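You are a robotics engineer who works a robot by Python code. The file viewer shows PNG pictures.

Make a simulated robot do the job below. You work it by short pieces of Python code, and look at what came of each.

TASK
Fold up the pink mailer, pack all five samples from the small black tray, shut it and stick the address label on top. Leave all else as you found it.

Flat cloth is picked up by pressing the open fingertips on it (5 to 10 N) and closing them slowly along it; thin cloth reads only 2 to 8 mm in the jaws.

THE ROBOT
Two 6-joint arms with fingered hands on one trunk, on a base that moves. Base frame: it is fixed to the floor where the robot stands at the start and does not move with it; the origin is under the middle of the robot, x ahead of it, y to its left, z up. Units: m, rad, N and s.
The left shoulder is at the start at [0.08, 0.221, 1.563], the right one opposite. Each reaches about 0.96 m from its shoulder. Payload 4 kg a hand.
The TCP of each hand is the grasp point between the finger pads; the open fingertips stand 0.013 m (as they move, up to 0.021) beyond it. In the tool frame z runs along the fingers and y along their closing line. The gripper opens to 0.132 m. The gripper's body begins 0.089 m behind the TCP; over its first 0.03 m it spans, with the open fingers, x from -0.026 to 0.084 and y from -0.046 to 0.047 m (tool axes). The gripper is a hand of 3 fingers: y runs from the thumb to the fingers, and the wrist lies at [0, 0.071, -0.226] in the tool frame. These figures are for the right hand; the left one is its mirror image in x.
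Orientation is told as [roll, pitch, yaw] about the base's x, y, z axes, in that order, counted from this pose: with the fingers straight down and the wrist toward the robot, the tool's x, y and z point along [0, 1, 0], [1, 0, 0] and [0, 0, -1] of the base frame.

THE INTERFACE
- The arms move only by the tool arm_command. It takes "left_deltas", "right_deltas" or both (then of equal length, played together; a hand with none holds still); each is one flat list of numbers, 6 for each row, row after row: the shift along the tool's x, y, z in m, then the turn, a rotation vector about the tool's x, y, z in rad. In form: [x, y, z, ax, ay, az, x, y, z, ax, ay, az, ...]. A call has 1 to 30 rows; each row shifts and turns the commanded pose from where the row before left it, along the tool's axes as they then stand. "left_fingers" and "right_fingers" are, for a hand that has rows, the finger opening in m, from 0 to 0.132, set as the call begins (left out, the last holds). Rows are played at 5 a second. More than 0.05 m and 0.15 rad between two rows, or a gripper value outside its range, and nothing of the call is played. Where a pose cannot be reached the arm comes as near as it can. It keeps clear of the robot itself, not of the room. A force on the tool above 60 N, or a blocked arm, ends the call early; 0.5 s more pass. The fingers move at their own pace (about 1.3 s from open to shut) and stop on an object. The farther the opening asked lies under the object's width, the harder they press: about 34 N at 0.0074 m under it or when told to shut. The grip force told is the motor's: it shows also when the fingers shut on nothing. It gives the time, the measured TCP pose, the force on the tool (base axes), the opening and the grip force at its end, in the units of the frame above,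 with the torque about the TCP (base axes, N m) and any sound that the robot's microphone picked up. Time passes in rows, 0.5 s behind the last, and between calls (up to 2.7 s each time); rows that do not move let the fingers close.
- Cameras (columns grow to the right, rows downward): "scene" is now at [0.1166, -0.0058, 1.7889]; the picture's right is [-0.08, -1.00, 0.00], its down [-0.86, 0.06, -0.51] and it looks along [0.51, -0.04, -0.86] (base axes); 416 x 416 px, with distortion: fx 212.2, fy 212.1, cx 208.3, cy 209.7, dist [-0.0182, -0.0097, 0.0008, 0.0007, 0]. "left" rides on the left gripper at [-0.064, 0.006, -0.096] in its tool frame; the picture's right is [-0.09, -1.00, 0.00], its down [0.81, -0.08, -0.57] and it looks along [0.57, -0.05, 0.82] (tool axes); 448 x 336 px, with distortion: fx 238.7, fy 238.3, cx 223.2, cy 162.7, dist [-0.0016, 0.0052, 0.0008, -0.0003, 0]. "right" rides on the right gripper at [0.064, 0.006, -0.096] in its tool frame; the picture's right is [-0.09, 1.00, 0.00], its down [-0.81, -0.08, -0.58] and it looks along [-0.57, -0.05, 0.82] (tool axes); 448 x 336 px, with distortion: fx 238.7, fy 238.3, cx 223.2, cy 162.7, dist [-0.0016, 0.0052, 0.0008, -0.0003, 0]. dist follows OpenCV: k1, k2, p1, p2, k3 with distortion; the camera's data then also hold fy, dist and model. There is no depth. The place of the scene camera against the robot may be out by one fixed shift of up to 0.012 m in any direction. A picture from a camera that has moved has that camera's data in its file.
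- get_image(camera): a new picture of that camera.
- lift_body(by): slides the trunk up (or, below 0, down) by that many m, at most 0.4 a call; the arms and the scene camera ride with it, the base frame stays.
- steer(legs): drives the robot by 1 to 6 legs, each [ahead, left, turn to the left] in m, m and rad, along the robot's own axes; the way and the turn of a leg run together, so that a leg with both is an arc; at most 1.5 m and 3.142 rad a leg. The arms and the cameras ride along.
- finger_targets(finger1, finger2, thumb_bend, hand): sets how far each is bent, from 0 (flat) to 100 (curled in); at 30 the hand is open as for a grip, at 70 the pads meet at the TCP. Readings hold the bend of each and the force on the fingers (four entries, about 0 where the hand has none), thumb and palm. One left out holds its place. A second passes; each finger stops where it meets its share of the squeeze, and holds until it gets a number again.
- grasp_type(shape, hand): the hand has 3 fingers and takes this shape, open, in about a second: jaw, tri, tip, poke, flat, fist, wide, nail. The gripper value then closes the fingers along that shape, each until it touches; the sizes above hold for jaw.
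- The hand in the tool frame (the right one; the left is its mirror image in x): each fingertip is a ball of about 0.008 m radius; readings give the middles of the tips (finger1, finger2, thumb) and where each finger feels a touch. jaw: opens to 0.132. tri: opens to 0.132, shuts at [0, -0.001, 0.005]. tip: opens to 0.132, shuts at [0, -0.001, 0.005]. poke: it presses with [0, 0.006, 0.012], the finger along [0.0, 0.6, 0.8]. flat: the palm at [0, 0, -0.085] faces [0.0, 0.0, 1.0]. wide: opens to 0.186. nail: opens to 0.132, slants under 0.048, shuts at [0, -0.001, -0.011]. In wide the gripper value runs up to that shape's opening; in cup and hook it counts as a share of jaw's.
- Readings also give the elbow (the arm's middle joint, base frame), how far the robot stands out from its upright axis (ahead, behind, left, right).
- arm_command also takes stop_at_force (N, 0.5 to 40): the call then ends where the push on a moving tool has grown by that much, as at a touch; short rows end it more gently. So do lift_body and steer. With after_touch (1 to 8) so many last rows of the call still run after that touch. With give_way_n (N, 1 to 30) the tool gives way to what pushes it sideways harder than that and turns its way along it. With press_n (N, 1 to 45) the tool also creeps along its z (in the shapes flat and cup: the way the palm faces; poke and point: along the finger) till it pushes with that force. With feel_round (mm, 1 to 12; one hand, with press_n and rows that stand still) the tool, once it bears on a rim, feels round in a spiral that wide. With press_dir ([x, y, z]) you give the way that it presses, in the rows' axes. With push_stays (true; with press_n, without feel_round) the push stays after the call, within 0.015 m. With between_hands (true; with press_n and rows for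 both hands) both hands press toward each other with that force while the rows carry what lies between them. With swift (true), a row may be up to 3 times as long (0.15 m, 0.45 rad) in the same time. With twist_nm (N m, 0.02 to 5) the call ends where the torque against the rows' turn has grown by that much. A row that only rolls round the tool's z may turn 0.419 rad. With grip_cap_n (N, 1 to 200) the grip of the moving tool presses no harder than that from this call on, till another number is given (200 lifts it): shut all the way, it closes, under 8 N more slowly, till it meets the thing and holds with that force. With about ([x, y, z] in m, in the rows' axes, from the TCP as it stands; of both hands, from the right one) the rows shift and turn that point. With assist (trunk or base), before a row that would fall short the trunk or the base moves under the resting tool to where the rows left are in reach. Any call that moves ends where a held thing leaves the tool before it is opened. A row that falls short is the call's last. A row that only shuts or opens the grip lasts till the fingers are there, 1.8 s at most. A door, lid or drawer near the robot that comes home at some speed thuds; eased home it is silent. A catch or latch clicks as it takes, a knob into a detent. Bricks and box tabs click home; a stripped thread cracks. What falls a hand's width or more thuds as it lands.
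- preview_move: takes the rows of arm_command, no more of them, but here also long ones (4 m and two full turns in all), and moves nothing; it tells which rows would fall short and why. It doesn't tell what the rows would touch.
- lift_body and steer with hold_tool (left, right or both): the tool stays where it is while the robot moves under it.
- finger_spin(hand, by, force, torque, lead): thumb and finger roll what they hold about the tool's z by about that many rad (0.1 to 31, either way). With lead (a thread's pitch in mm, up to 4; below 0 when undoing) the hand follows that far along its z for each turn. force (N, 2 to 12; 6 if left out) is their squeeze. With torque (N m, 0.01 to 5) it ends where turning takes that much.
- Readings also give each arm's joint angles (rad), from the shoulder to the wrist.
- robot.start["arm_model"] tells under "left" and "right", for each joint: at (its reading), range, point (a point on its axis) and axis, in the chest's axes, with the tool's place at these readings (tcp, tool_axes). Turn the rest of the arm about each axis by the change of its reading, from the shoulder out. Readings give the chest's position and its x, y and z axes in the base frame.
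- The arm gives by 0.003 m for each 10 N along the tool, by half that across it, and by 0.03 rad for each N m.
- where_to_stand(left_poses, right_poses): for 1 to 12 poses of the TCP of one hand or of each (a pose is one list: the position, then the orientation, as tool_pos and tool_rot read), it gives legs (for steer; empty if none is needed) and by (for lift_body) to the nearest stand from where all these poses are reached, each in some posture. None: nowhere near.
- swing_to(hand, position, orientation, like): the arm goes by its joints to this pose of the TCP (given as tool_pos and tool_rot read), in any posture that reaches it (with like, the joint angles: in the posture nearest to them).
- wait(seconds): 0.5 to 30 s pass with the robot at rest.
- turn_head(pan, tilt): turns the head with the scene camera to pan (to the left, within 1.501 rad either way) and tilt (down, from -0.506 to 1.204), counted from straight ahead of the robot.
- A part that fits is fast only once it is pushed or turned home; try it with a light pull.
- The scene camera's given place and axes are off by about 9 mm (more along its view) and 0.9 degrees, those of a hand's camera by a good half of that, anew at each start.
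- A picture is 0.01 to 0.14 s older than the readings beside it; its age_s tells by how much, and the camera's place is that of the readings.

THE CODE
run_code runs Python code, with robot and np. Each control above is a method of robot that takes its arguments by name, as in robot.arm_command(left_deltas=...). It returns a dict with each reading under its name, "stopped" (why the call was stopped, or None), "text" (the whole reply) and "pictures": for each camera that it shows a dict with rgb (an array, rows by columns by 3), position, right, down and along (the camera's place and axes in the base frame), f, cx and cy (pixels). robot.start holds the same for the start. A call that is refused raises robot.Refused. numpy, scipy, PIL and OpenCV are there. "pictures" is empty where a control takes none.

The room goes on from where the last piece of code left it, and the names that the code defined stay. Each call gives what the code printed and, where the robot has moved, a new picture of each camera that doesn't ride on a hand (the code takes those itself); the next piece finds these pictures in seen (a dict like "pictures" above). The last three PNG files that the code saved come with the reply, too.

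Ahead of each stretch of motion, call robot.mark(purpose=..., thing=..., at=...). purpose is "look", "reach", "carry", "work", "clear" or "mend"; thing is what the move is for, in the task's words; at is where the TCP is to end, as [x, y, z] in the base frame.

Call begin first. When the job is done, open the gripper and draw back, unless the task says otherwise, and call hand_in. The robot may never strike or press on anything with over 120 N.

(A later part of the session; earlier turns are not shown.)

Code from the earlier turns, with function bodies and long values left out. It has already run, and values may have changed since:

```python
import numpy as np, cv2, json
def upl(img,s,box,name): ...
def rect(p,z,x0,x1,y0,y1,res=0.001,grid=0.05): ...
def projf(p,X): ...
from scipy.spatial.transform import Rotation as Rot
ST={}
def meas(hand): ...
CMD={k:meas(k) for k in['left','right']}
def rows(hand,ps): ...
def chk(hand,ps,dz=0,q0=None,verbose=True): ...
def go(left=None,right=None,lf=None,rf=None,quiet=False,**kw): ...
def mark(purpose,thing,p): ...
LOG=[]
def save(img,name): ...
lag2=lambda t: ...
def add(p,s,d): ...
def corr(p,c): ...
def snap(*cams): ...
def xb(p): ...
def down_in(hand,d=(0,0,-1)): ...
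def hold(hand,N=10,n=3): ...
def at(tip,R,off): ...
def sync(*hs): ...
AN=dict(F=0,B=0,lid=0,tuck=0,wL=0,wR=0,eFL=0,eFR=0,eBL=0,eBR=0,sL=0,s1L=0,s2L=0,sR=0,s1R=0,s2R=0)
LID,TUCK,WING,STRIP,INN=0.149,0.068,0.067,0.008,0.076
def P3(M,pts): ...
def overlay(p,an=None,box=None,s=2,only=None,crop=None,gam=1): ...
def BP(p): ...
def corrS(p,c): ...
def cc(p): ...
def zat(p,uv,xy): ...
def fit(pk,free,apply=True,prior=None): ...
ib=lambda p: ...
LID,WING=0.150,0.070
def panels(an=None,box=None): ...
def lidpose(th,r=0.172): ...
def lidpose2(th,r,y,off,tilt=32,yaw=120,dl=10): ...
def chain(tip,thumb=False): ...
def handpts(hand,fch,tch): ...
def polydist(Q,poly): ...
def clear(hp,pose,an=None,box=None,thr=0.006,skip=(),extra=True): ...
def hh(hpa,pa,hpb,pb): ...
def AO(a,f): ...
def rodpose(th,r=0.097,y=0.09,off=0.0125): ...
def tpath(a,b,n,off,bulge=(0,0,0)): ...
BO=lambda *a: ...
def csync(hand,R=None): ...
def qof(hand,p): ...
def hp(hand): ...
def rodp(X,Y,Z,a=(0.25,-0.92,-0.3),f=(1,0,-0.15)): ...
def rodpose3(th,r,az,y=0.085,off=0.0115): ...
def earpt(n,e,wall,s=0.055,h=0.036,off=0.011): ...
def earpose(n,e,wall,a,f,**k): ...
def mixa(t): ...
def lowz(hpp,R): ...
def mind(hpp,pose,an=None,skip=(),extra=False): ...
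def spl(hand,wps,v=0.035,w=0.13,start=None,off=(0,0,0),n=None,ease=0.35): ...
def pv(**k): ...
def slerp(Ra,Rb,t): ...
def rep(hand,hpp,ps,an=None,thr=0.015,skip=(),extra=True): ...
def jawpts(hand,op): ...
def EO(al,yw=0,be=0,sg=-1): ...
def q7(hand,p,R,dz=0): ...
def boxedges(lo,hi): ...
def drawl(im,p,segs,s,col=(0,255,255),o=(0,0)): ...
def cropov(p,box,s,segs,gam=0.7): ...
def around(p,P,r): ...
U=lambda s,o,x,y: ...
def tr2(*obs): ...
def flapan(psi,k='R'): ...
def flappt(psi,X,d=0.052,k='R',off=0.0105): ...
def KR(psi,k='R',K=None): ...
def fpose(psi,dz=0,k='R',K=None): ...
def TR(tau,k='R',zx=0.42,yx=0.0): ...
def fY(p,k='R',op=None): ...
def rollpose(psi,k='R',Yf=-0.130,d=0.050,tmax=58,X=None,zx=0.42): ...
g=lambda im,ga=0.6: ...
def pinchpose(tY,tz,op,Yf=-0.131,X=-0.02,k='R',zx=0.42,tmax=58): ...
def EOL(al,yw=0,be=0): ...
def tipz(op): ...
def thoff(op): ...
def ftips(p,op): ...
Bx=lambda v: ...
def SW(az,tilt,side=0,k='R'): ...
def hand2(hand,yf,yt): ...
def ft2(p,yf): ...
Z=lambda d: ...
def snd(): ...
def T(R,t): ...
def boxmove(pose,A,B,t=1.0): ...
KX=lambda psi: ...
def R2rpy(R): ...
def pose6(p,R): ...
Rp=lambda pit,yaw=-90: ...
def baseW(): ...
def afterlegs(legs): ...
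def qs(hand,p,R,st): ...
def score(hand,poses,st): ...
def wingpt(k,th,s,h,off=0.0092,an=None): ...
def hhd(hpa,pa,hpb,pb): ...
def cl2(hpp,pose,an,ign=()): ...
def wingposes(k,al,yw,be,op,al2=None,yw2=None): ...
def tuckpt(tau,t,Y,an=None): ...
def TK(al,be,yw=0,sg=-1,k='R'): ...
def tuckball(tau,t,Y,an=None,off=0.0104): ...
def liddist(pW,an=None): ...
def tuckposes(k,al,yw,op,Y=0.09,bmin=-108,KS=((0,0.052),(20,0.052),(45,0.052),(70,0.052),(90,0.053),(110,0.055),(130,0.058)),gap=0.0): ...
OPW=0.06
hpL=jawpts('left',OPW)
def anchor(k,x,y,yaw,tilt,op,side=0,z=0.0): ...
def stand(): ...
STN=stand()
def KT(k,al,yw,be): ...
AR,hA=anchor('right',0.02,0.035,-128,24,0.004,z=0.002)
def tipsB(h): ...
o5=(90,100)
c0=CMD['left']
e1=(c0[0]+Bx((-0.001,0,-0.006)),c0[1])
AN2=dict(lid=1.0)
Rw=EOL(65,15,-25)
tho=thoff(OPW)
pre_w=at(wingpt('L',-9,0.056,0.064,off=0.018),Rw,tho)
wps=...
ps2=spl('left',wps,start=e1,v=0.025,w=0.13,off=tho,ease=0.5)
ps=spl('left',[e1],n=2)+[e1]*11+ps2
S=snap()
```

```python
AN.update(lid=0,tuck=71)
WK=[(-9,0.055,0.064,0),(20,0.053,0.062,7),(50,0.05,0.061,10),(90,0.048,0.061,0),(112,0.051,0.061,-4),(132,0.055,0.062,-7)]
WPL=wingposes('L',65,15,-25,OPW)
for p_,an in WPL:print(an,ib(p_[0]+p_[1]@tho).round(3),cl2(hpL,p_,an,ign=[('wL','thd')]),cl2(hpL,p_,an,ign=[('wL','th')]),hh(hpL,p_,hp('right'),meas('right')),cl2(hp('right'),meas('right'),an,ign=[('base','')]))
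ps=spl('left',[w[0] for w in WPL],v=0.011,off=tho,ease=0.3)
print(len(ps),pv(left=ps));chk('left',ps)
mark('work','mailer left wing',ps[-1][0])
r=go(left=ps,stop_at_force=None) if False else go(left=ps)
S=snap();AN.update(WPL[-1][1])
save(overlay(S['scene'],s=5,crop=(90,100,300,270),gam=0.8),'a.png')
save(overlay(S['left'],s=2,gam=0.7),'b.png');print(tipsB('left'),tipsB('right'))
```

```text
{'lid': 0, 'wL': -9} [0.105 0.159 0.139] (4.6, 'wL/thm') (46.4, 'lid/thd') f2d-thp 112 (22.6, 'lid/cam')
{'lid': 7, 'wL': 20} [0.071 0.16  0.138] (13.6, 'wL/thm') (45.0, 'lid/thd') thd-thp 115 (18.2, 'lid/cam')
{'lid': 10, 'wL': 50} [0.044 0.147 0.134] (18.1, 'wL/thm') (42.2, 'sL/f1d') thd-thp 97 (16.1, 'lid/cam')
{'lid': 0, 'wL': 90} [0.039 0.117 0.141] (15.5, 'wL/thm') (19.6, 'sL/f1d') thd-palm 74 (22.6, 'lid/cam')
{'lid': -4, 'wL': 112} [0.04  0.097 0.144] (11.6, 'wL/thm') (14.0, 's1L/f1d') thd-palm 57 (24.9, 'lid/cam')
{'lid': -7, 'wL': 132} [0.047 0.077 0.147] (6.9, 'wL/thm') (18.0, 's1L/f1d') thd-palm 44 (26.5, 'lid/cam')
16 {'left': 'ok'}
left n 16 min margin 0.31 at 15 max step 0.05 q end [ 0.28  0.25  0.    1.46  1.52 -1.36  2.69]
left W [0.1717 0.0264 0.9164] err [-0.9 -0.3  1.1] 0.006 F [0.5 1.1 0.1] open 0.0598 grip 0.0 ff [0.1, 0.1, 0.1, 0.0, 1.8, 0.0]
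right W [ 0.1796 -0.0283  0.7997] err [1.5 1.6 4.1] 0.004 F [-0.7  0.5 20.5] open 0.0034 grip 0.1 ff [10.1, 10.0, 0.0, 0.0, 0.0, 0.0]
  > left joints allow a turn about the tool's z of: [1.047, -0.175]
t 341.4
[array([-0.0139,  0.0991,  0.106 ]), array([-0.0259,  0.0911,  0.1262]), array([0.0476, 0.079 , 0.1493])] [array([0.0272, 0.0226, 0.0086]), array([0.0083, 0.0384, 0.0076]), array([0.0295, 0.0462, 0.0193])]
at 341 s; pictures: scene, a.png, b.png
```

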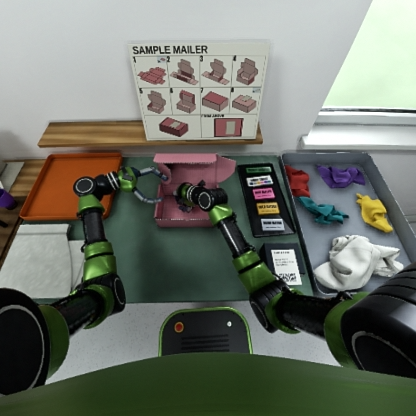

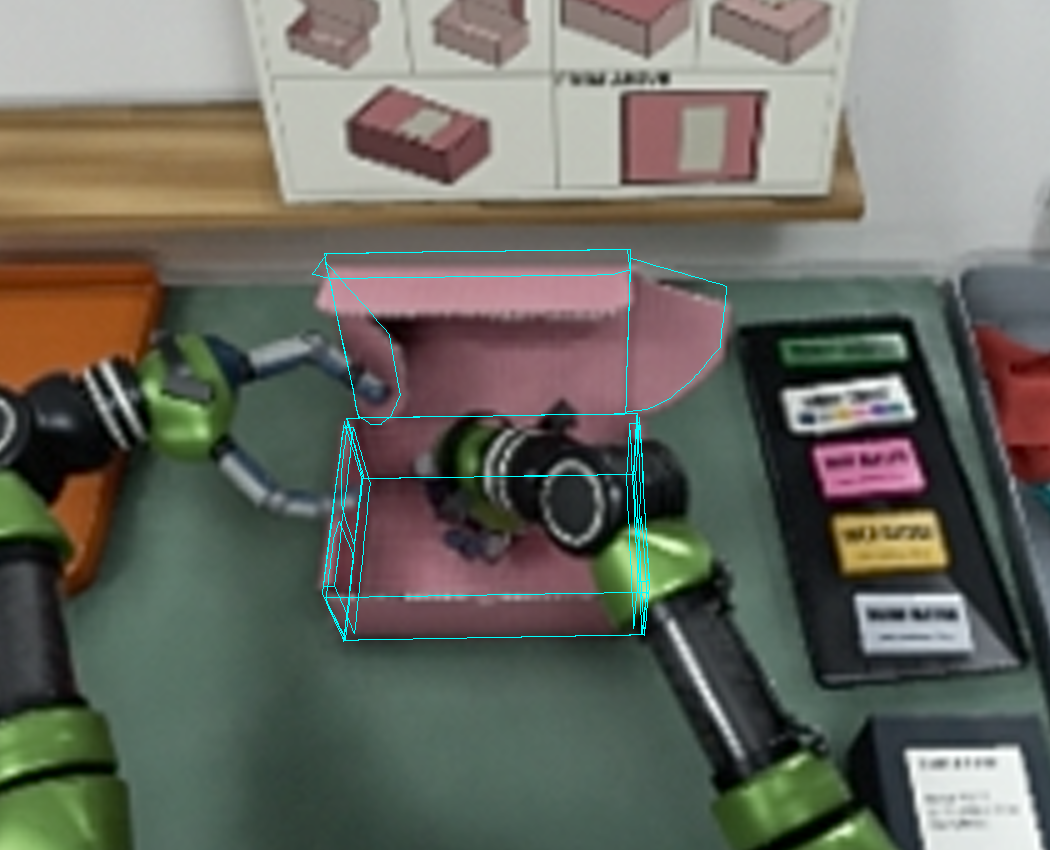

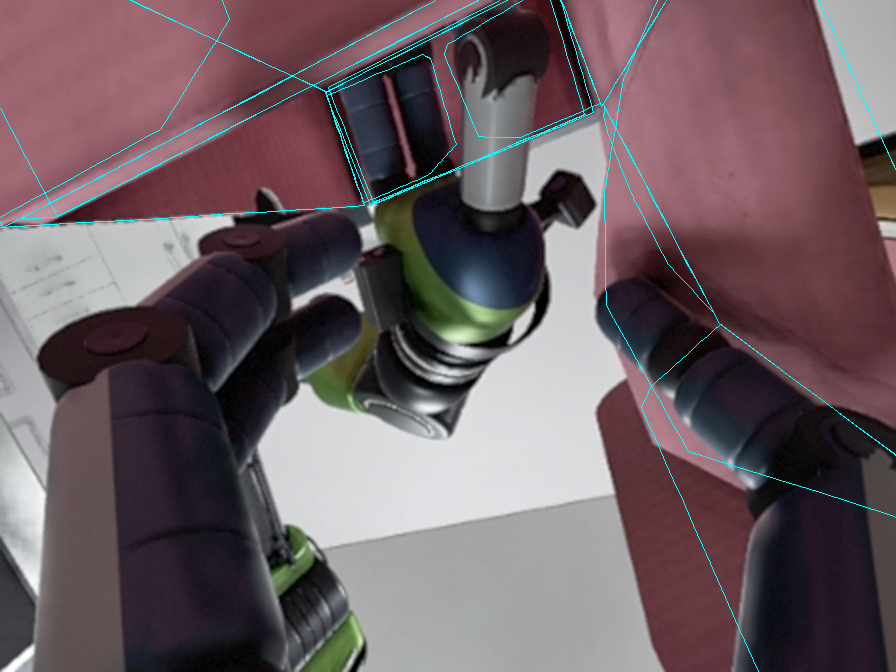

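```python
AN.update(lid=0,wL=66,tuck=69)
RA=AR[1];csync('right',RA);print(ib(CMD['right'][0]),ib(meas('right')[0]))
# call 1
pm=meas('right')[0]
r1=(BP((0.008,0.025,0.055)),RA)
A1R=spl('right',[(pm+[0,0,0.006],RA),r1],n=6)
l1=at(BP((0.016,0.15,0.15)),Rw,tho)
A1L=spl('left',[at(BP((0.035,0.105,0.147)),Rw,tho),at(BP((0.026,0.135,0.147)),Rw,tho),l1],n=6,off=tho)
# call 2
AL,hAL=anchor('left',0.018,-0.035,128,24,0.004,z=0.002)
RwR=EO(65,15,-25);hpR=jawpts('right',OPW)
pre_wR=at(wingpt('R',0,0.055,0.064,off=0.018),RwR,tho)
wR_=[(BP((-0.01,-0.03,0.125)),slerp(RA,RwR,0.2)),(BP((-0.012,-0.14,0.135)),slerp(RA,RwR,0.6)),(BP((0.035,-0.207,0.13)),slerp(RA,RwR,0.95)),(pre_wR[0]+Bx((-0.002,-0.03,0)),RwR),pre_wR]
A2R=spl('right',wR_,start=r1,v=0.028,w=0.13,ease=0.45)
wL_=[(BP((-0.03,0.13,0.14)),slerp(Rw,AL[1],0.3)),(BP((-0.02,0.05,0.125)),slerp(Rw,AL[1],0.75)),(BP((0.008,-0.022,0.065)),AL[1]),(AL[0]+[0,0,0.012],AL[1]),AL]
A2L=spl('left',wL_,start=l1,n=len(A2R),ease=0.7)
print(len(A2R))
for i in range(6):print(i,cl2(hpL,A1L[i],{}),cl2(hA,A1R[i],{},ign=[('base','')]),hh(hpL,A1L[i],hA,A1R[i]))
for i in range(len(A2R)):
    a=jawpts('left',max(0.004,0.06-0.018*(i+1)));b=jawpts('right',min(0.06,0.004+0.018*(i+2)))
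    print(i,ib(A2L[i][0]).round(3),cl2(a,A2L[i],{},ign=[('base','')]),ib(A2R[i][0]).round(3),cl2(b,A2R[i],{},ign=[('base','')]),hh(a,A2L[i],b,A2R[i]),clear(b,A2R[i],thr=0.03,skip=list(panels())))
chk('left',A1L+A2L);chk('right',A1R+A2R);print(pv(left=A1L+A2L,right=A1R+A2R))
```

```text
[0.0205 0.0352 0.0052] [0.0222 0.0365 0.0172]
16
0 (-10.1, 'wL/thm') (20.4, 'lid/cam') thd-palm 50
1 (-7.2, 'wL/thm') (20.6, 'lid/cam') thd-palm 57
2 (-8.1, 'wL/thm') (22.3, 'lid/cam') thd-palm 69
3 (-8.9, 'wL/thd') (26.4, 'lid/cam') thd-thp 79
4 (-3.7, 'wL/thd') (31.8, 'lid/cam') thd-thp 90
5 (6.7, 'wL/thd') (37.1, 'lid/cam') thd-thp 100
0 [-0.019  0.161  0.137] (12.7, 'wL/thd') [0.004 0.019 0.07 ] (32.1, 'F/f2p') thd-thp 98 []
1 [-0.023  0.156  0.138] (18.0, 'wL/thm') [-0.     0.01   0.087] (31.6, 'F/f2m') thd-thm 99 []
2 [-0.026  0.148  0.139] (21.1, 'wL/thm') [-0.005 -0.002  0.105] (26.9, 'tuck/wrist') thd-thm 106 []
3 [-0.029  0.138  0.14 ] (19.9, 'wL/thm') [-0.008 -0.017  0.119] (24.7, 'tuck/wrist') thd-thd 111 []
4 [-0.03   0.126  0.14 ] (15.2, 'wL/thp') [-0.01  -0.034  0.126] (23.2, 'tuck/palm') thd-thd 116 []
5 [-0.029  0.11   0.139] (19.2, 'wL/thp') [-0.011 -0.057  0.13 ] (25.2, 'tuck/palm') thd-thd 123 []
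6 [-0.027  0.091  0.135] (27.8, 'wL/thp') [-0.012 -0.085  0.132] (16.7, 's1R/f1d') thm-thd 133 []
7 [-0.024  0.071  0.131] (23.9, 'wL/cam') [-0.012 -0.114  0.134] (22.9, 's1R/f1d') thm-thd 140 []
8 [-0.02   0.05   0.125] (0.1, 'wL/cam') [-0.012 -0.14   0.135] (39.8, 'sR/f1d') thm-thd 144 []
9 [-0.014  0.028  0.114] (-2.7, 'wL/cam') [-0.005 -0.167  0.134] (45.7, 'wR/thp') thm-thd 150 []
10 [-0.005  0.005  0.096] (19.7, 'wL/cam') [ 0.012 -0.193  0.133] (30.6, 'wR/thm') thp-thd 156 []
11 [ 0.003 -0.014  0.077] (35.4, 'tuck/wrist') [ 0.03  -0.206  0.131] (20.4, 'wR/thd') thp-thd 154 []
12 [ 0.01  -0.025  0.059] (35.2, 'lid/cam') [ 0.053 -0.206  0.128] (6.6, 'wR/thd') thp-thd 149 []
13 [ 0.016 -0.033  0.042] (27.9, 'lid/cam') [ 0.071 -0.205  0.125] (12.7, 'wR/thd') thp-f2d 141 []
14 [ 0.018 -0.035  0.028] (25.2, 'lid/cam') [ 0.073 -0.194  0.125] (9.0, 'wR/thd') thp-f2d 131 []
15 [ 0.018 -0.035  0.019] (24.6, 'lid/cam') [ 0.073 -0.175  0.125] (8.8, 'wR/thd') thp-f2d 116 []
left n 22 min margin 0.31 at 5 max step 0.10 q end [-0.23  0.09  0.    1.7   0.81 -0.97  2.24]
right n 22 min margin 0.34 at 17 max step 0.14 q end [ 0.29  0.34  0.    1.32  1.52 -1.27  2.63]
{'left': 'ok', 'right': 'ok'}
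at 341 s; pictures: scene
```

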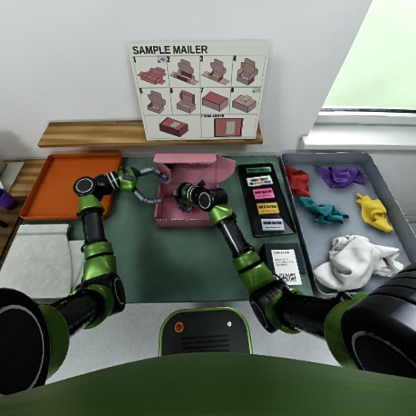

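```python
l1=at(BP((0.008,0.152,0.15)),Rw,tho)
A1L=spl('left',[at(BP((0.035,0.105,0.147)),Rw,tho),at(BP((0.026,0.135,0.147)),Rw,tho),l1],n=7,off=tho,ease=0.2)
A1R=[CMD['right']]*2+spl('right',[(pm+[0,0,0.006],RA),r1],n=5)
AL,hAL=anchor('left',0.018,-0.035,134,24,0.004,z=0.002)
Rm=BO(150,30)
wL_=[(BP((-0.045,0.125,0.14)),slerp(Rw,Rm,0.45)),(BP((-0.04,0.04,0.125)),Rm),(BP((0.002,-0.022,0.065)),slerp(Rm,AL[1],0.7)),(AL[0]+[0,0,0.012],AL[1]),AL]
wR_=[(BP((-0.012,-0.03,0.127)),slerp(RA,RwR,0.2)),(BP((-0.012,-0.14,0.14)),slerp(RA,RwR,0.6)),(BP((0.035,-0.213,0.13)),slerp(RA,RwR,0.95)),(pre_wR[0]+Bx((-0.004,-0.036,0)),RwR),pre_wR]
A2R=spl('right',wR_,start=r1,v=0.027,w=0.13,ease=0.45)
A2L=spl('left',wL_,start=l1,n=len(A2R),ease=0.7)
for i in range(len(A2R)):
    a=jawpts('left',max(0.004,0.06-0.018*(i+1)));b=jawpts('right',min(0.06,0.004+0.018*(i+2)))
    print(i,ib(A2L[i][0]).round(3),cl2(a,A2L[i],{},ign=[('base','')]),ib(A2R[i][0]).round(3),cl2(b,A2R[i],{},ign=[('base','')]),hh(a,A2L[i],b,A2R[i]))
chk('left',A1L+A2L);chk('right',A1R+A2R);print(pv(left=A1L+A2L,right=A1R+A2R))
WK0=[(0,0.054,0.064,0)]+WK[1:];WKs=WK;WK=WK0;WPR=wingposes('R',65,15,-25,OPW);WK=WKs
for p_,an in WPR:print(an,cl2(hpR,p_,an,ign=[('wR','th')]),hh(hpR,p_,hAL,AL),cl2(hAL,AL,an,ign=[('base','')]),'%.2f'%qs('right',*p_,STN)[1])
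```

```text
0 [-0.028  0.163  0.137] (21.1, 'wL/thd') [0.004 0.019 0.069] (31.6, 'F/f2p') thd-thp 101
1 [-0.031  0.159  0.138] (27.2, 'wL/thm') [-0.001  0.011  0.086] (30.6, 'F/f2m') thd-thm 104
2 [-0.036  0.153  0.139] (32.5, 'wL/thm') [-0.006 -0.     0.103] (28.9, 'tuck/wrist') thd-thm 112
3 [-0.041  0.145  0.14 ] (34.6, 'wL/thm') [-0.01  -0.014  0.118] (27.0, 'tuck/wrist') thd-thd 117
4 [-0.044  0.135  0.14 ] (34.9, 'wL/thp') [-0.012 -0.03   0.127] (25.5, 'tuck/palm') thd-thd 124
5 [-0.045  0.123  0.14 ] (35.3, 'wL/thp') [-0.012 -0.05   0.132] (22.8, 'tuck/palm') thd-thd 134
6 [-0.044  0.108  0.139] (36.9, 's1L/f1d') [-0.013 -0.076  0.136] (21.5, 's1R/f1d') thd-thd 145
7 [-0.044  0.09   0.137] (36.5, 's1L/f1d') [-0.012 -0.104  0.138] (23.1, 's1R/f1d') thm-thd 156
8 [-0.042  0.07   0.133] (40.3, 's1L/f1m') [-0.012 -0.131  0.14 ] (36.6, 's1R/f1d') thm-thd 162
9 [-0.041  0.049  0.128] (39.5, 'F/f2m') [-0.009 -0.156  0.139] (51.8, 'wR/thp') thm-thd 168
10 [-0.037  0.029  0.12 ] (32.9, 'F/f2m') [ 0.002 -0.184  0.137] (38.9, 'wR/thm') thm-thd 178
11 [-0.023  0.007  0.102] (26.4, 'F/f2m') [ 0.019 -0.205  0.133] (30.4, 'wR/thd') thm-thd 179
12 [-0.008 -0.012  0.081] (22.9, 'F/f2p') [ 0.036 -0.213  0.13 ] (20.3, 'wR/thd') thp-thd 169
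13 [ 0.004 -0.024  0.061] (28.2, 'F/f2p') [ 0.06  -0.212  0.126] (12.7, 'wR/thd') thp-f2d 159
14 [ 0.015 -0.032  0.044] (38.0, 'F/f2p') [ 0.07  -0.21   0.125] (15.4, 'wR/thd') thp-f2d 148
15 [ 0.018 -0.035  0.029] (33.9, 'lid/cam') [ 0.073 -0.194  0.125] (8.9, 'wR/thd') thp-f2d 132
16 [ 0.018 -0.035  0.019] (33.1, 'lid/cam') [ 0.073 -0.175  0.125] (8.8, 'wR/thd') thp-f2d 117
left n 24 min margin 0.31 at 6 max step 0.20 q end [-0.26  0.06  0.    1.73  0.71 -0.88  2.36]
right n 24 min margin 0.34 at 17 max step 0.14 q end [ 0.29  0.34  0.    1.32  1.52 -1.27  2.63]
{'left': 'left hand would fall short: row 21, 22, 23, 24 (row 21: the arm would meet the other arm; short by 0.015 m and 0.035 rad; another posture of the arm reaches the last pose; with assist the robot looks for a place from which the rows are in reach)\nleft fingertips at the last pose, as now bent (base frame): [[0.765, 0.04, 0.781], [0.743, 0.03, 0.781], [0.785, -0.028, 0.814]]', 'right': 'ok'}
{'lid': 0, 'wR': 0} (45.6, 'lid/thd') f2d-thp 117 (33.1, 'lid/cam') 0.35
{'lid': 7, 'wR': 20} (45.0, 'lid/thd') thd-thp 118 (28.5, 'lid/cam') 0.33
{'lid': 10, 'wR': 50} (42.2, 'sR/f1d') thd-thp 99 (26.3, 'lid/cam') 0.31
{'lid': 0, 'wR': 90} (19.6, 'sR/f1d') thd-palm 75 (33.1, 'lid/cam') 0.28
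{'lid': -4, 'wR': 112} (14.0, 's1R/f1d') thd-palm 58 (35.4, 'lid/cam') 0.26
{'lid': -7, 'wR': 132} (18.0, 's1R/f1d') f2d-palm 45 (36.9, 'lid/cam') 0.25
at 341 s; pictures: scene
```

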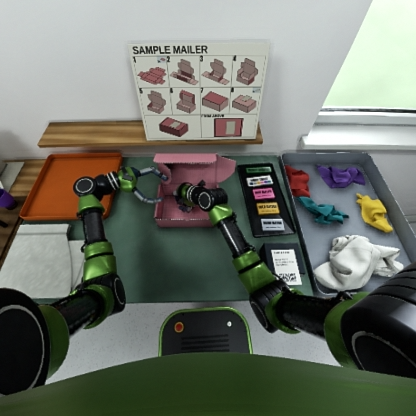

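```python
def pv2(left,right):
    t=robot.preview_move(left_deltas=rows('left',left[:30]),right_deltas=rows('right',right[:30]))['text'];return 'ok' if 'fall short' not in t else t[:700]
def steps(hand,ps,start=None):
    Q=[start or CMD[hand]]+list(ps)
    return round(max(np.linalg.norm(Q[i+1][0]-Q[i][0]) for i in range(len(ps))),3),round(max(Rot.from_matrix(Q[i][1].T@Q[i+1][1]).magnitude() for i in range(len(ps))),3)
print(steps('left',A1L+A2L),steps('right',A1R+A2R));ok=pv2(A1L+A2L,A1R+A2R);print(ok)
if ok=='ok' and steps('left',A1L+A2L)[1]<0.15:
    mark('clear','mailer left wing',l1[0])
    r=go(left=A1L,right=A1R,quiet=True)
    mark('reach','mailer right wing',pre_wR[0])
    if not r['stopped']:r=go(left=A2L,right=A2R,lf=0.004,rf=OPW)
    if not r['stopped']:
        mark('work','mailer',AL[0]);r=hold('left',20,5)
    print(tipsB('left'),tipsB('right'))
    S=snap()
    save(overlay(S['scene'],s=5,crop=(90,100,300,270),gam=0.8),'a.png')
    save(overlay(S['left'],s=2,gam=0.6),'b.png');save(overlay(S['right'],s=2,gam=0.7),'c.png')
```

```text
(np.float64(0.032), 0.126) (np.float64(0.03), 0.104)
ok
left W [ 0.1744 -0.0987  0.8007] err [ 0.5  1.1 -0.5] 0.002 F [-0.4 -0.   0. ] open 0.0033 grip 0.0 ff [0.0, 0.1, 0.0, 0.0, 0.0, 0.0]
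right W [ 0.2271 -0.2422  0.9088] err [ 1.3 -0.9  0.9] 0.004 F [-0.1  0.3  0.8] open 0.0591 grip 0.1 ff [0.1, 0.1, 0.0, 0.0, 0.1, 0.0]
  > left joints allow a turn about the tool's z of: [1.92, -0.349]
  > right joints allow a turn about the tool's z of: [0.175, -1.222]
t 347.9
left W [ 0.1754 -0.0995  0.7962] err [ 1.6  0.3 -5. ] 0.010 F [-2.8  0.1 21.5] open 0.0033 grip 0.1 ff [10.7, 10.3, 0.0, 0.0, 0.0, 0.1]
right W [ 0.2251 -0.2413  0.9085] err [-0.6 -0.   0.6] 0.004 F [ 0.4  0.2 -0.4] open 0.0591 grip 0.1 ff [0.0, 0.1, 0.0, 0.0, 0.0, 0.0]
  > left joints allow a turn about the tool's z of: [1.92, -0.349]
t 349.5
[array([ 0.0255, -0.024 ,  0.0091]), array([ 0.0088, -0.0409,  0.0093]), array([ 0.0279, -0.0433,  0.015 ])] [array([ 0.0438, -0.1839,  0.0983]), array([ 0.0326, -0.1751,  0.1178]), array([ 0.1061, -0.163 ,  0.1409])]
at 350 s; pictures: scene, a.png, b.png, c.png
```

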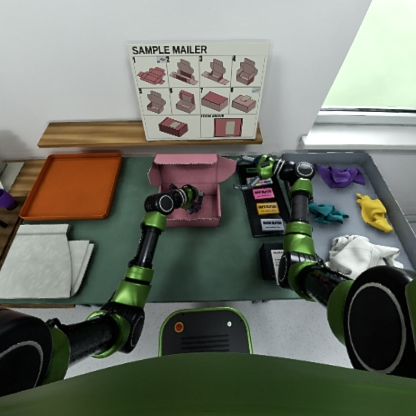

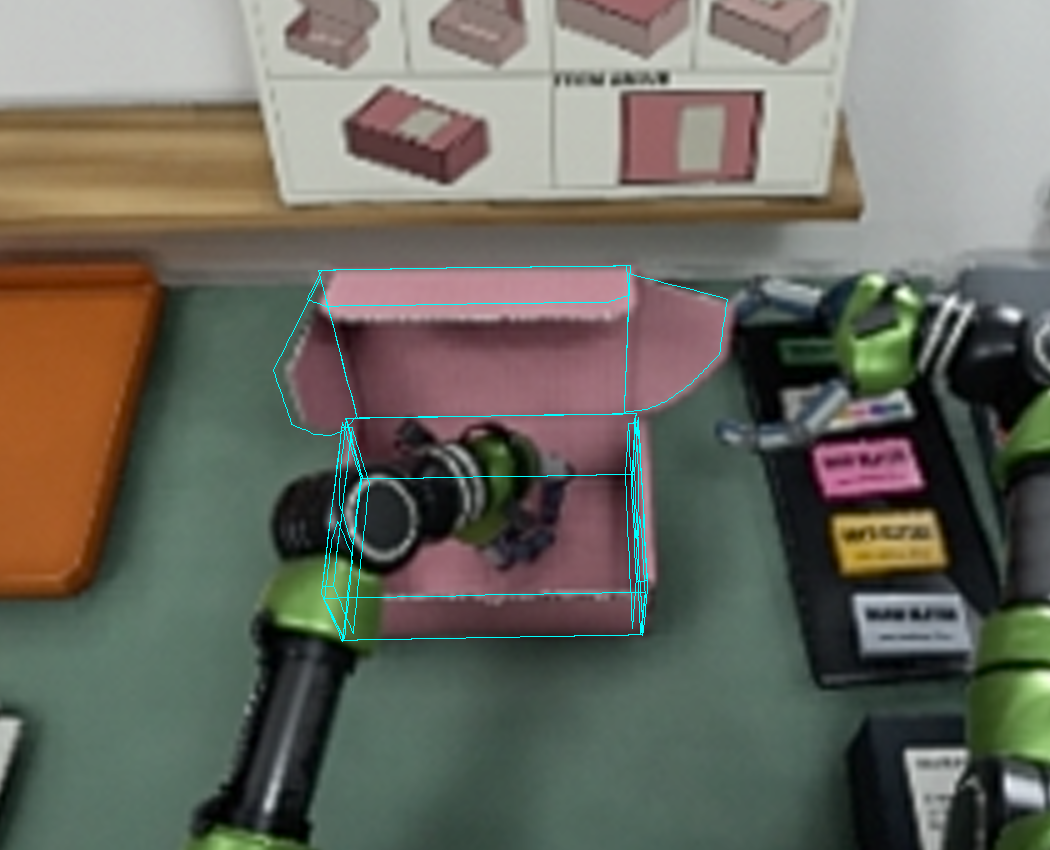

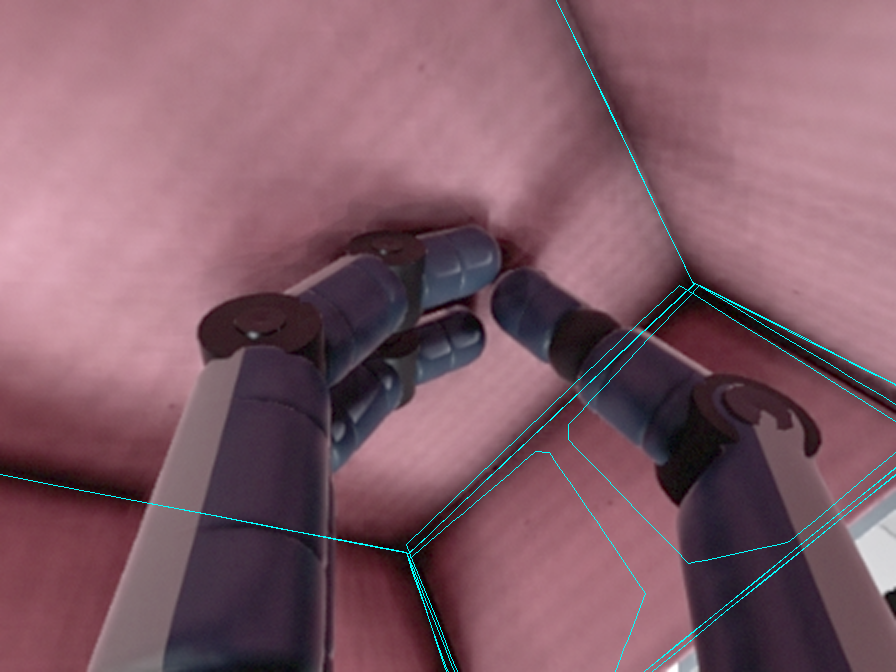

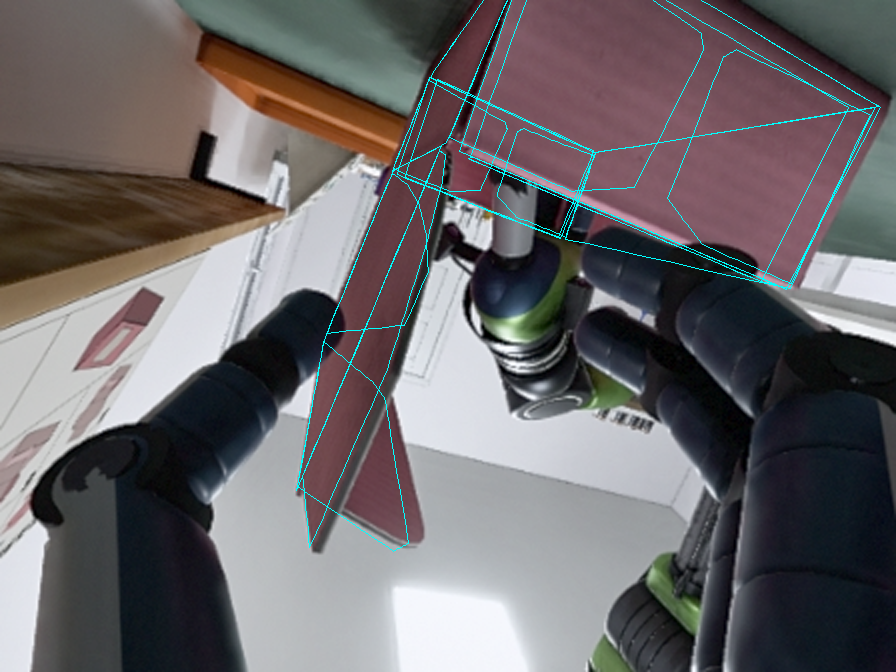

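```python
AN.update(wL=76,tuck=74)
ps=spl('right',[w[0] for w in WPR],v=0.011,off=tho,ease=0.3)
print(len(ps),pv(right=ps));chk('right',ps)
mark('work','mailer right wing',ps[-1][0])
r=go(right=ps)
S=snap();AN.update(wR=135,lid=0)
save(overlay(S['scene'],s=5,crop=(90,100,330,300),gam=0.8),'a.png')
save(overlay(S['right'],s=2,gam=0.7),'c.png');print(tipsB('right'),tipsB('left'))
```

```text
15 {'right': 'ok'}
right n 15 min margin 0.25 at 14 max step 0.04 q end [ 0.13  0.14  0.    1.62  1.46 -1.13  2.75]
left W [ 0.1777 -0.1007  0.8006] err [ 2.2 -1.2  4.4] 0.006 F [ 4.  -2.6 22.1] open 0.0039 grip 0.0 ff [9.7, 11.3, 0.1, 0.1, 0.0, 0.0]
right W [ 0.1681 -0.1563  0.9163] err [-0.7 -0.2  1. ] 0.002 F [-2.4 -0.3 -1.6] open 0.0597 grip 0.0 ff [0.1, 0.0, 0.0, 0.0, 1.7, 0.0]
  > right joints allow a turn about the tool's z of: [0.175, -1.571]
t 353.1
[array([-0.015 , -0.0999,  0.1061]), array([-0.0261, -0.0911,  0.1256]), array([ 0.0474, -0.0793,  0.1487])] [array([ 0.0248, -0.0225,  0.0084]), array([ 0.0078, -0.0379,  0.0077]), array([ 0.0301, -0.0445,  0.0194])]
at 353 s; pictures: scene, a.png, c.png
```

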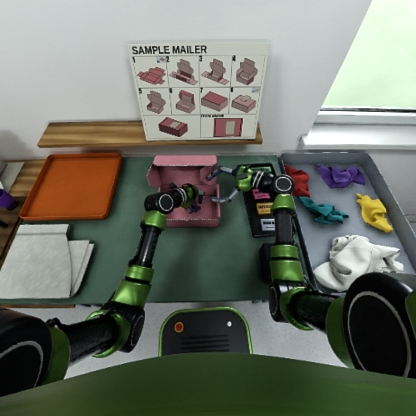

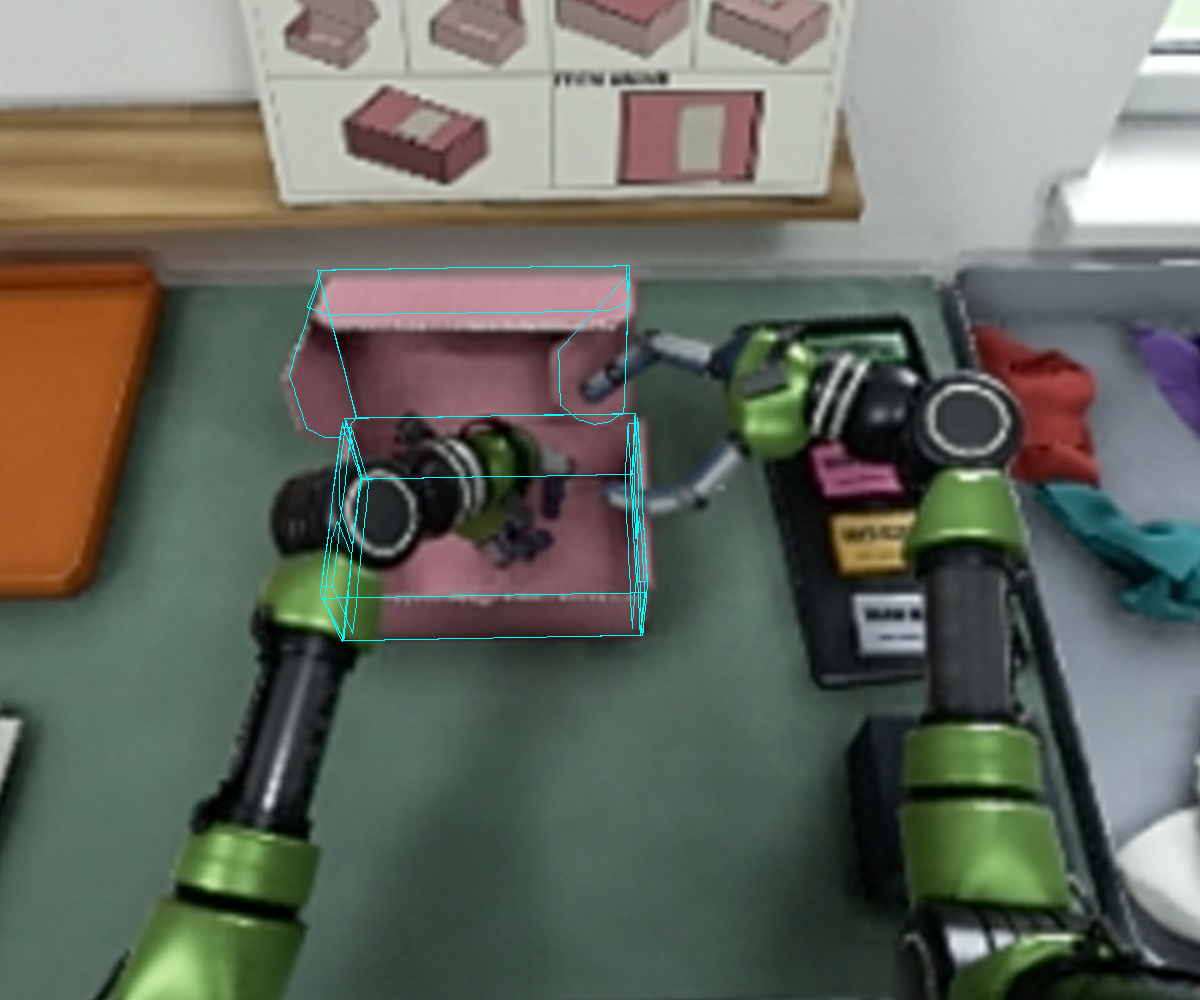

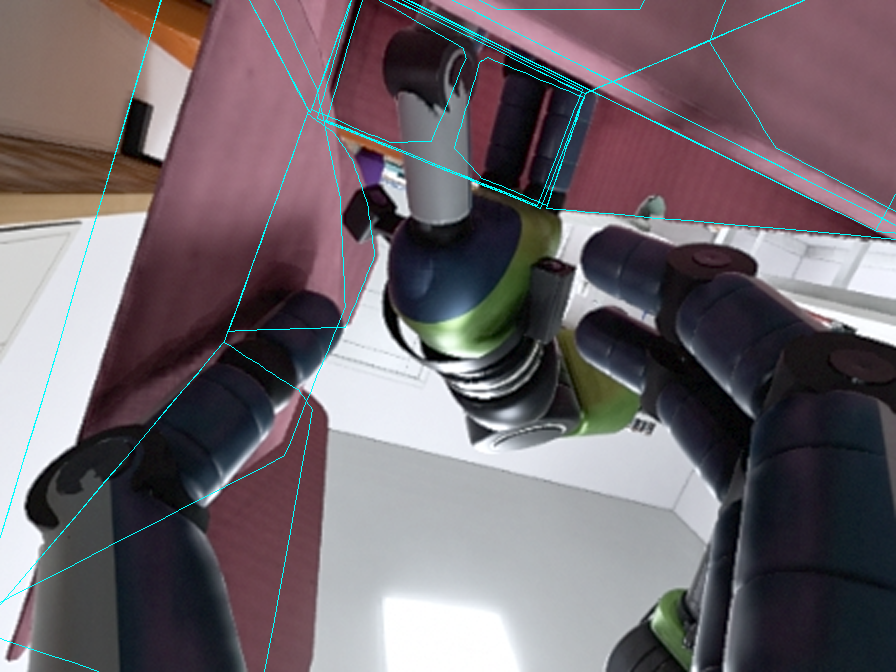

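```python
sc=[(i,round(p['t'],1),np.round(p['position'],3)) for i,p in enumerate(LOG) if p['cam']=='scene']
print(sc[-9:])
iA=[i for i,t,_ in sc if 313<t<314][-1];iB=[i for i,t,_ in sc if 325<t<326][-1]
def avg(idx):
    p=dict(cc(LOG[idx[0]]));return p
pA,pB=cc(LOG[iA]),cc(LOG[iB])
ims=[rect(p,0.797,0.0,0.42,-0.52,-0.27,res=0.0005) for p in(pA,pB)]
save(g(np.hstack(ims),0.75),'a.png')
upl(g(pB['rgb'],0.75),12,(230,155,305,245),'b.png')
```

```text
[(210, 313.5, array([-0.602, -0.063,  1.538])), (213, 313.5, array([-0.602, -0.063,  1.538])), (216, 317.8, array([-0.281, -0.117,  1.538])), (219, 325.2, array([-0.284, -0.117,  1.538])), (222, 329.6, array([-0.284, -0.116,  1.538])), (225, 337.7, array([-0.283, -0.116,  1.538])), (228, 341.4, array([-0.284, -0.116,  1.538])), (231, 349.5, array([-0.284, -0.118,  1.538])), (234, 353.1, array([-0.283, -0.118,  1.538]))]
at 353 s; pictures: a.png, b.png
```

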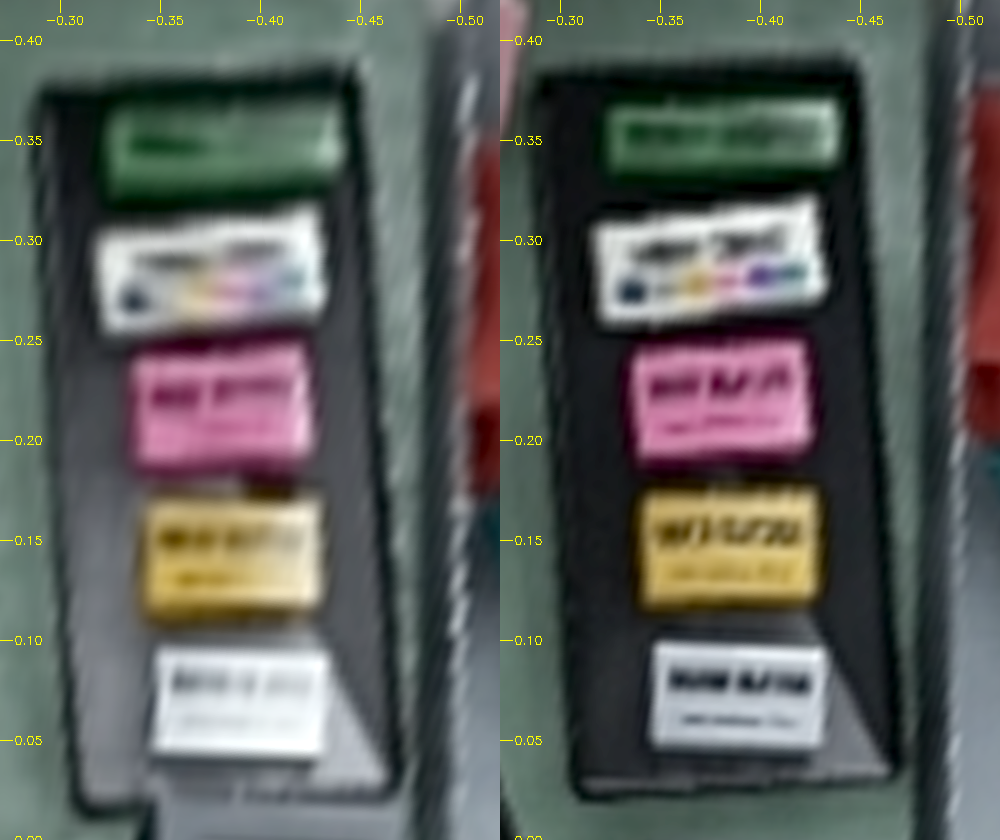

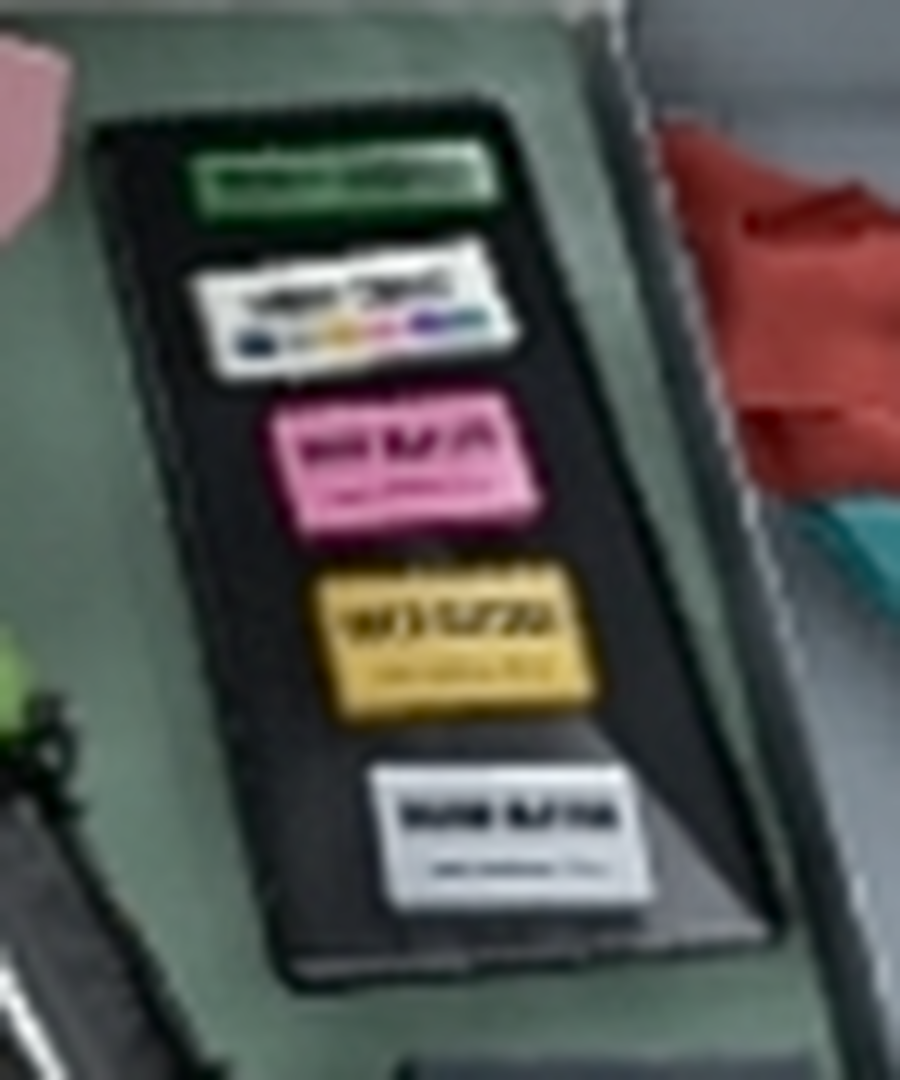

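```python
cand=[]
for i,p in enumerate(LOG):
    if p['cam']=='scene':continue
    q=cc(p);uv=projf(q,np.array([[0.072,-0.389,0.79],[0.148,-0.384,0.79],[0.22,-0.381,0.79],[0.29,-0.374,0.79],[0.353,-0.381,0.79]]))
    ok=(uv[:,0]>5)&(uv[:,0]<443)&(uv[:,1]>5)&(uv[:,1]<331)
    if ok.sum()>=1:cand.append((round(float(np.linalg.norm(q['position']-np.array([0.15,-0.385,0.79]))),2),i,p['cam'],int(ok.sum()),np.round(q['position'],2).tolist()))
cand.sort();print(cand[:24])
def crop_at(i,pts,s=4,pad=25):
    q=cc(LOG[i]);uv=projf(q,np.array(pts));uv=uv[uv[:,0]>-900]
    x0,y0=np.clip(uv.min(0)-pad,0,[440,330]).astype(int);x1,y1=np.clip(uv.max(0)+pad,8,[448,336]).astype(int)
    return q,(x0,y0,x1,y1)
PT=[[0.03,-0.30,0.79],[0.03,-0.47,0.79],[0.39,-0.29,0.79],[0.39,-0.45,0.79]]
for nm,i in(('a.png',181),('b.png',223),('c.png',42)):
    q,b=crop_at(i,PT,pad=10);print(i,b,q['position'].round(3));upl(g(q['rgb'],0.7),5,b,nm)
```

```text
[(0.38, 232, 'left', 4, [0.18, -0.02, 0.88]), (0.38, 235, 'left', 4, [0.19, -0.02, 0.89]), (0.54, 229, 'left', 4, [0.2, 0.14, 0.9]), (0.55, 142, 'left', 2, [0.05, 0.04, 1.13]), (0.56, 223, 'left', 5, [0.25, 0.14, 0.95]), (0.6, 220, 'left', 2, [0.27, 0.17, 0.98]), (0.61, 28, 'left', 1, [0.14, 0.22, 0.88]), (0.62, 30, 'left', 1, [0.14, 0.22, 0.89]), (0.62, 42, 'left', 5, [0.07, 0.21, 0.93]), (0.62, 226, 'left', 5, [0.27, 0.22, 0.89]), (0.65, 48, 'left', 2, [-0.05, 0.21, 0.98]), (0.65, 187, 'left', 3, [-0.15, 0.2, 0.83]), (0.66, 39, 'left', 5, [-0.02, 0.21, 1.0]), (0.66, 82, 'left', 1, [-0.06, 0.21, 0.98]), (0.66, 85, 'left', 1, [-0.06, 0.21, 0.98]), (0.66, 190, 'left', 3, [-0.17, 0.19, 0.83]), (0.66, 193, 'left', 4, [-0.16, 0.19, 0.83]), (0.69, 136, 'left', 4, [-0.2, 0.21, 0.82]), (0.69, 181, 'left', 5, [-0.09, 0.26, 0.9]), (0.7, 23, 'left', 1, [0.1, 0.31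, 0.9]), (0.7, 26, 'left', 1, [0.1, 0.31, 0.9]), (0.7, 139, 'left', 4, [-0.2, 0.22, 0.82]), (0.71, 33, 'left', 5, [-0.17, 0.22, 0.99]), (0.72, 36, 'left', 5, [-0.16, 0.23, 0.99])]
181 (np.int64(224), np.int64(48), np.int64(394), np.int64(126)) [-0.088  0.258  0.898]
223 (np.int64(101), np.int64(0), np.int64(186), np.int64(200)) [0.248 0.14  0.95 ]
42 (np.int64(331), np.int64(31), np.int64(402), np.int64(230)) [0.072 0.214 0.932]
at 353 s; pictures: a.png, b.png, c.png
```

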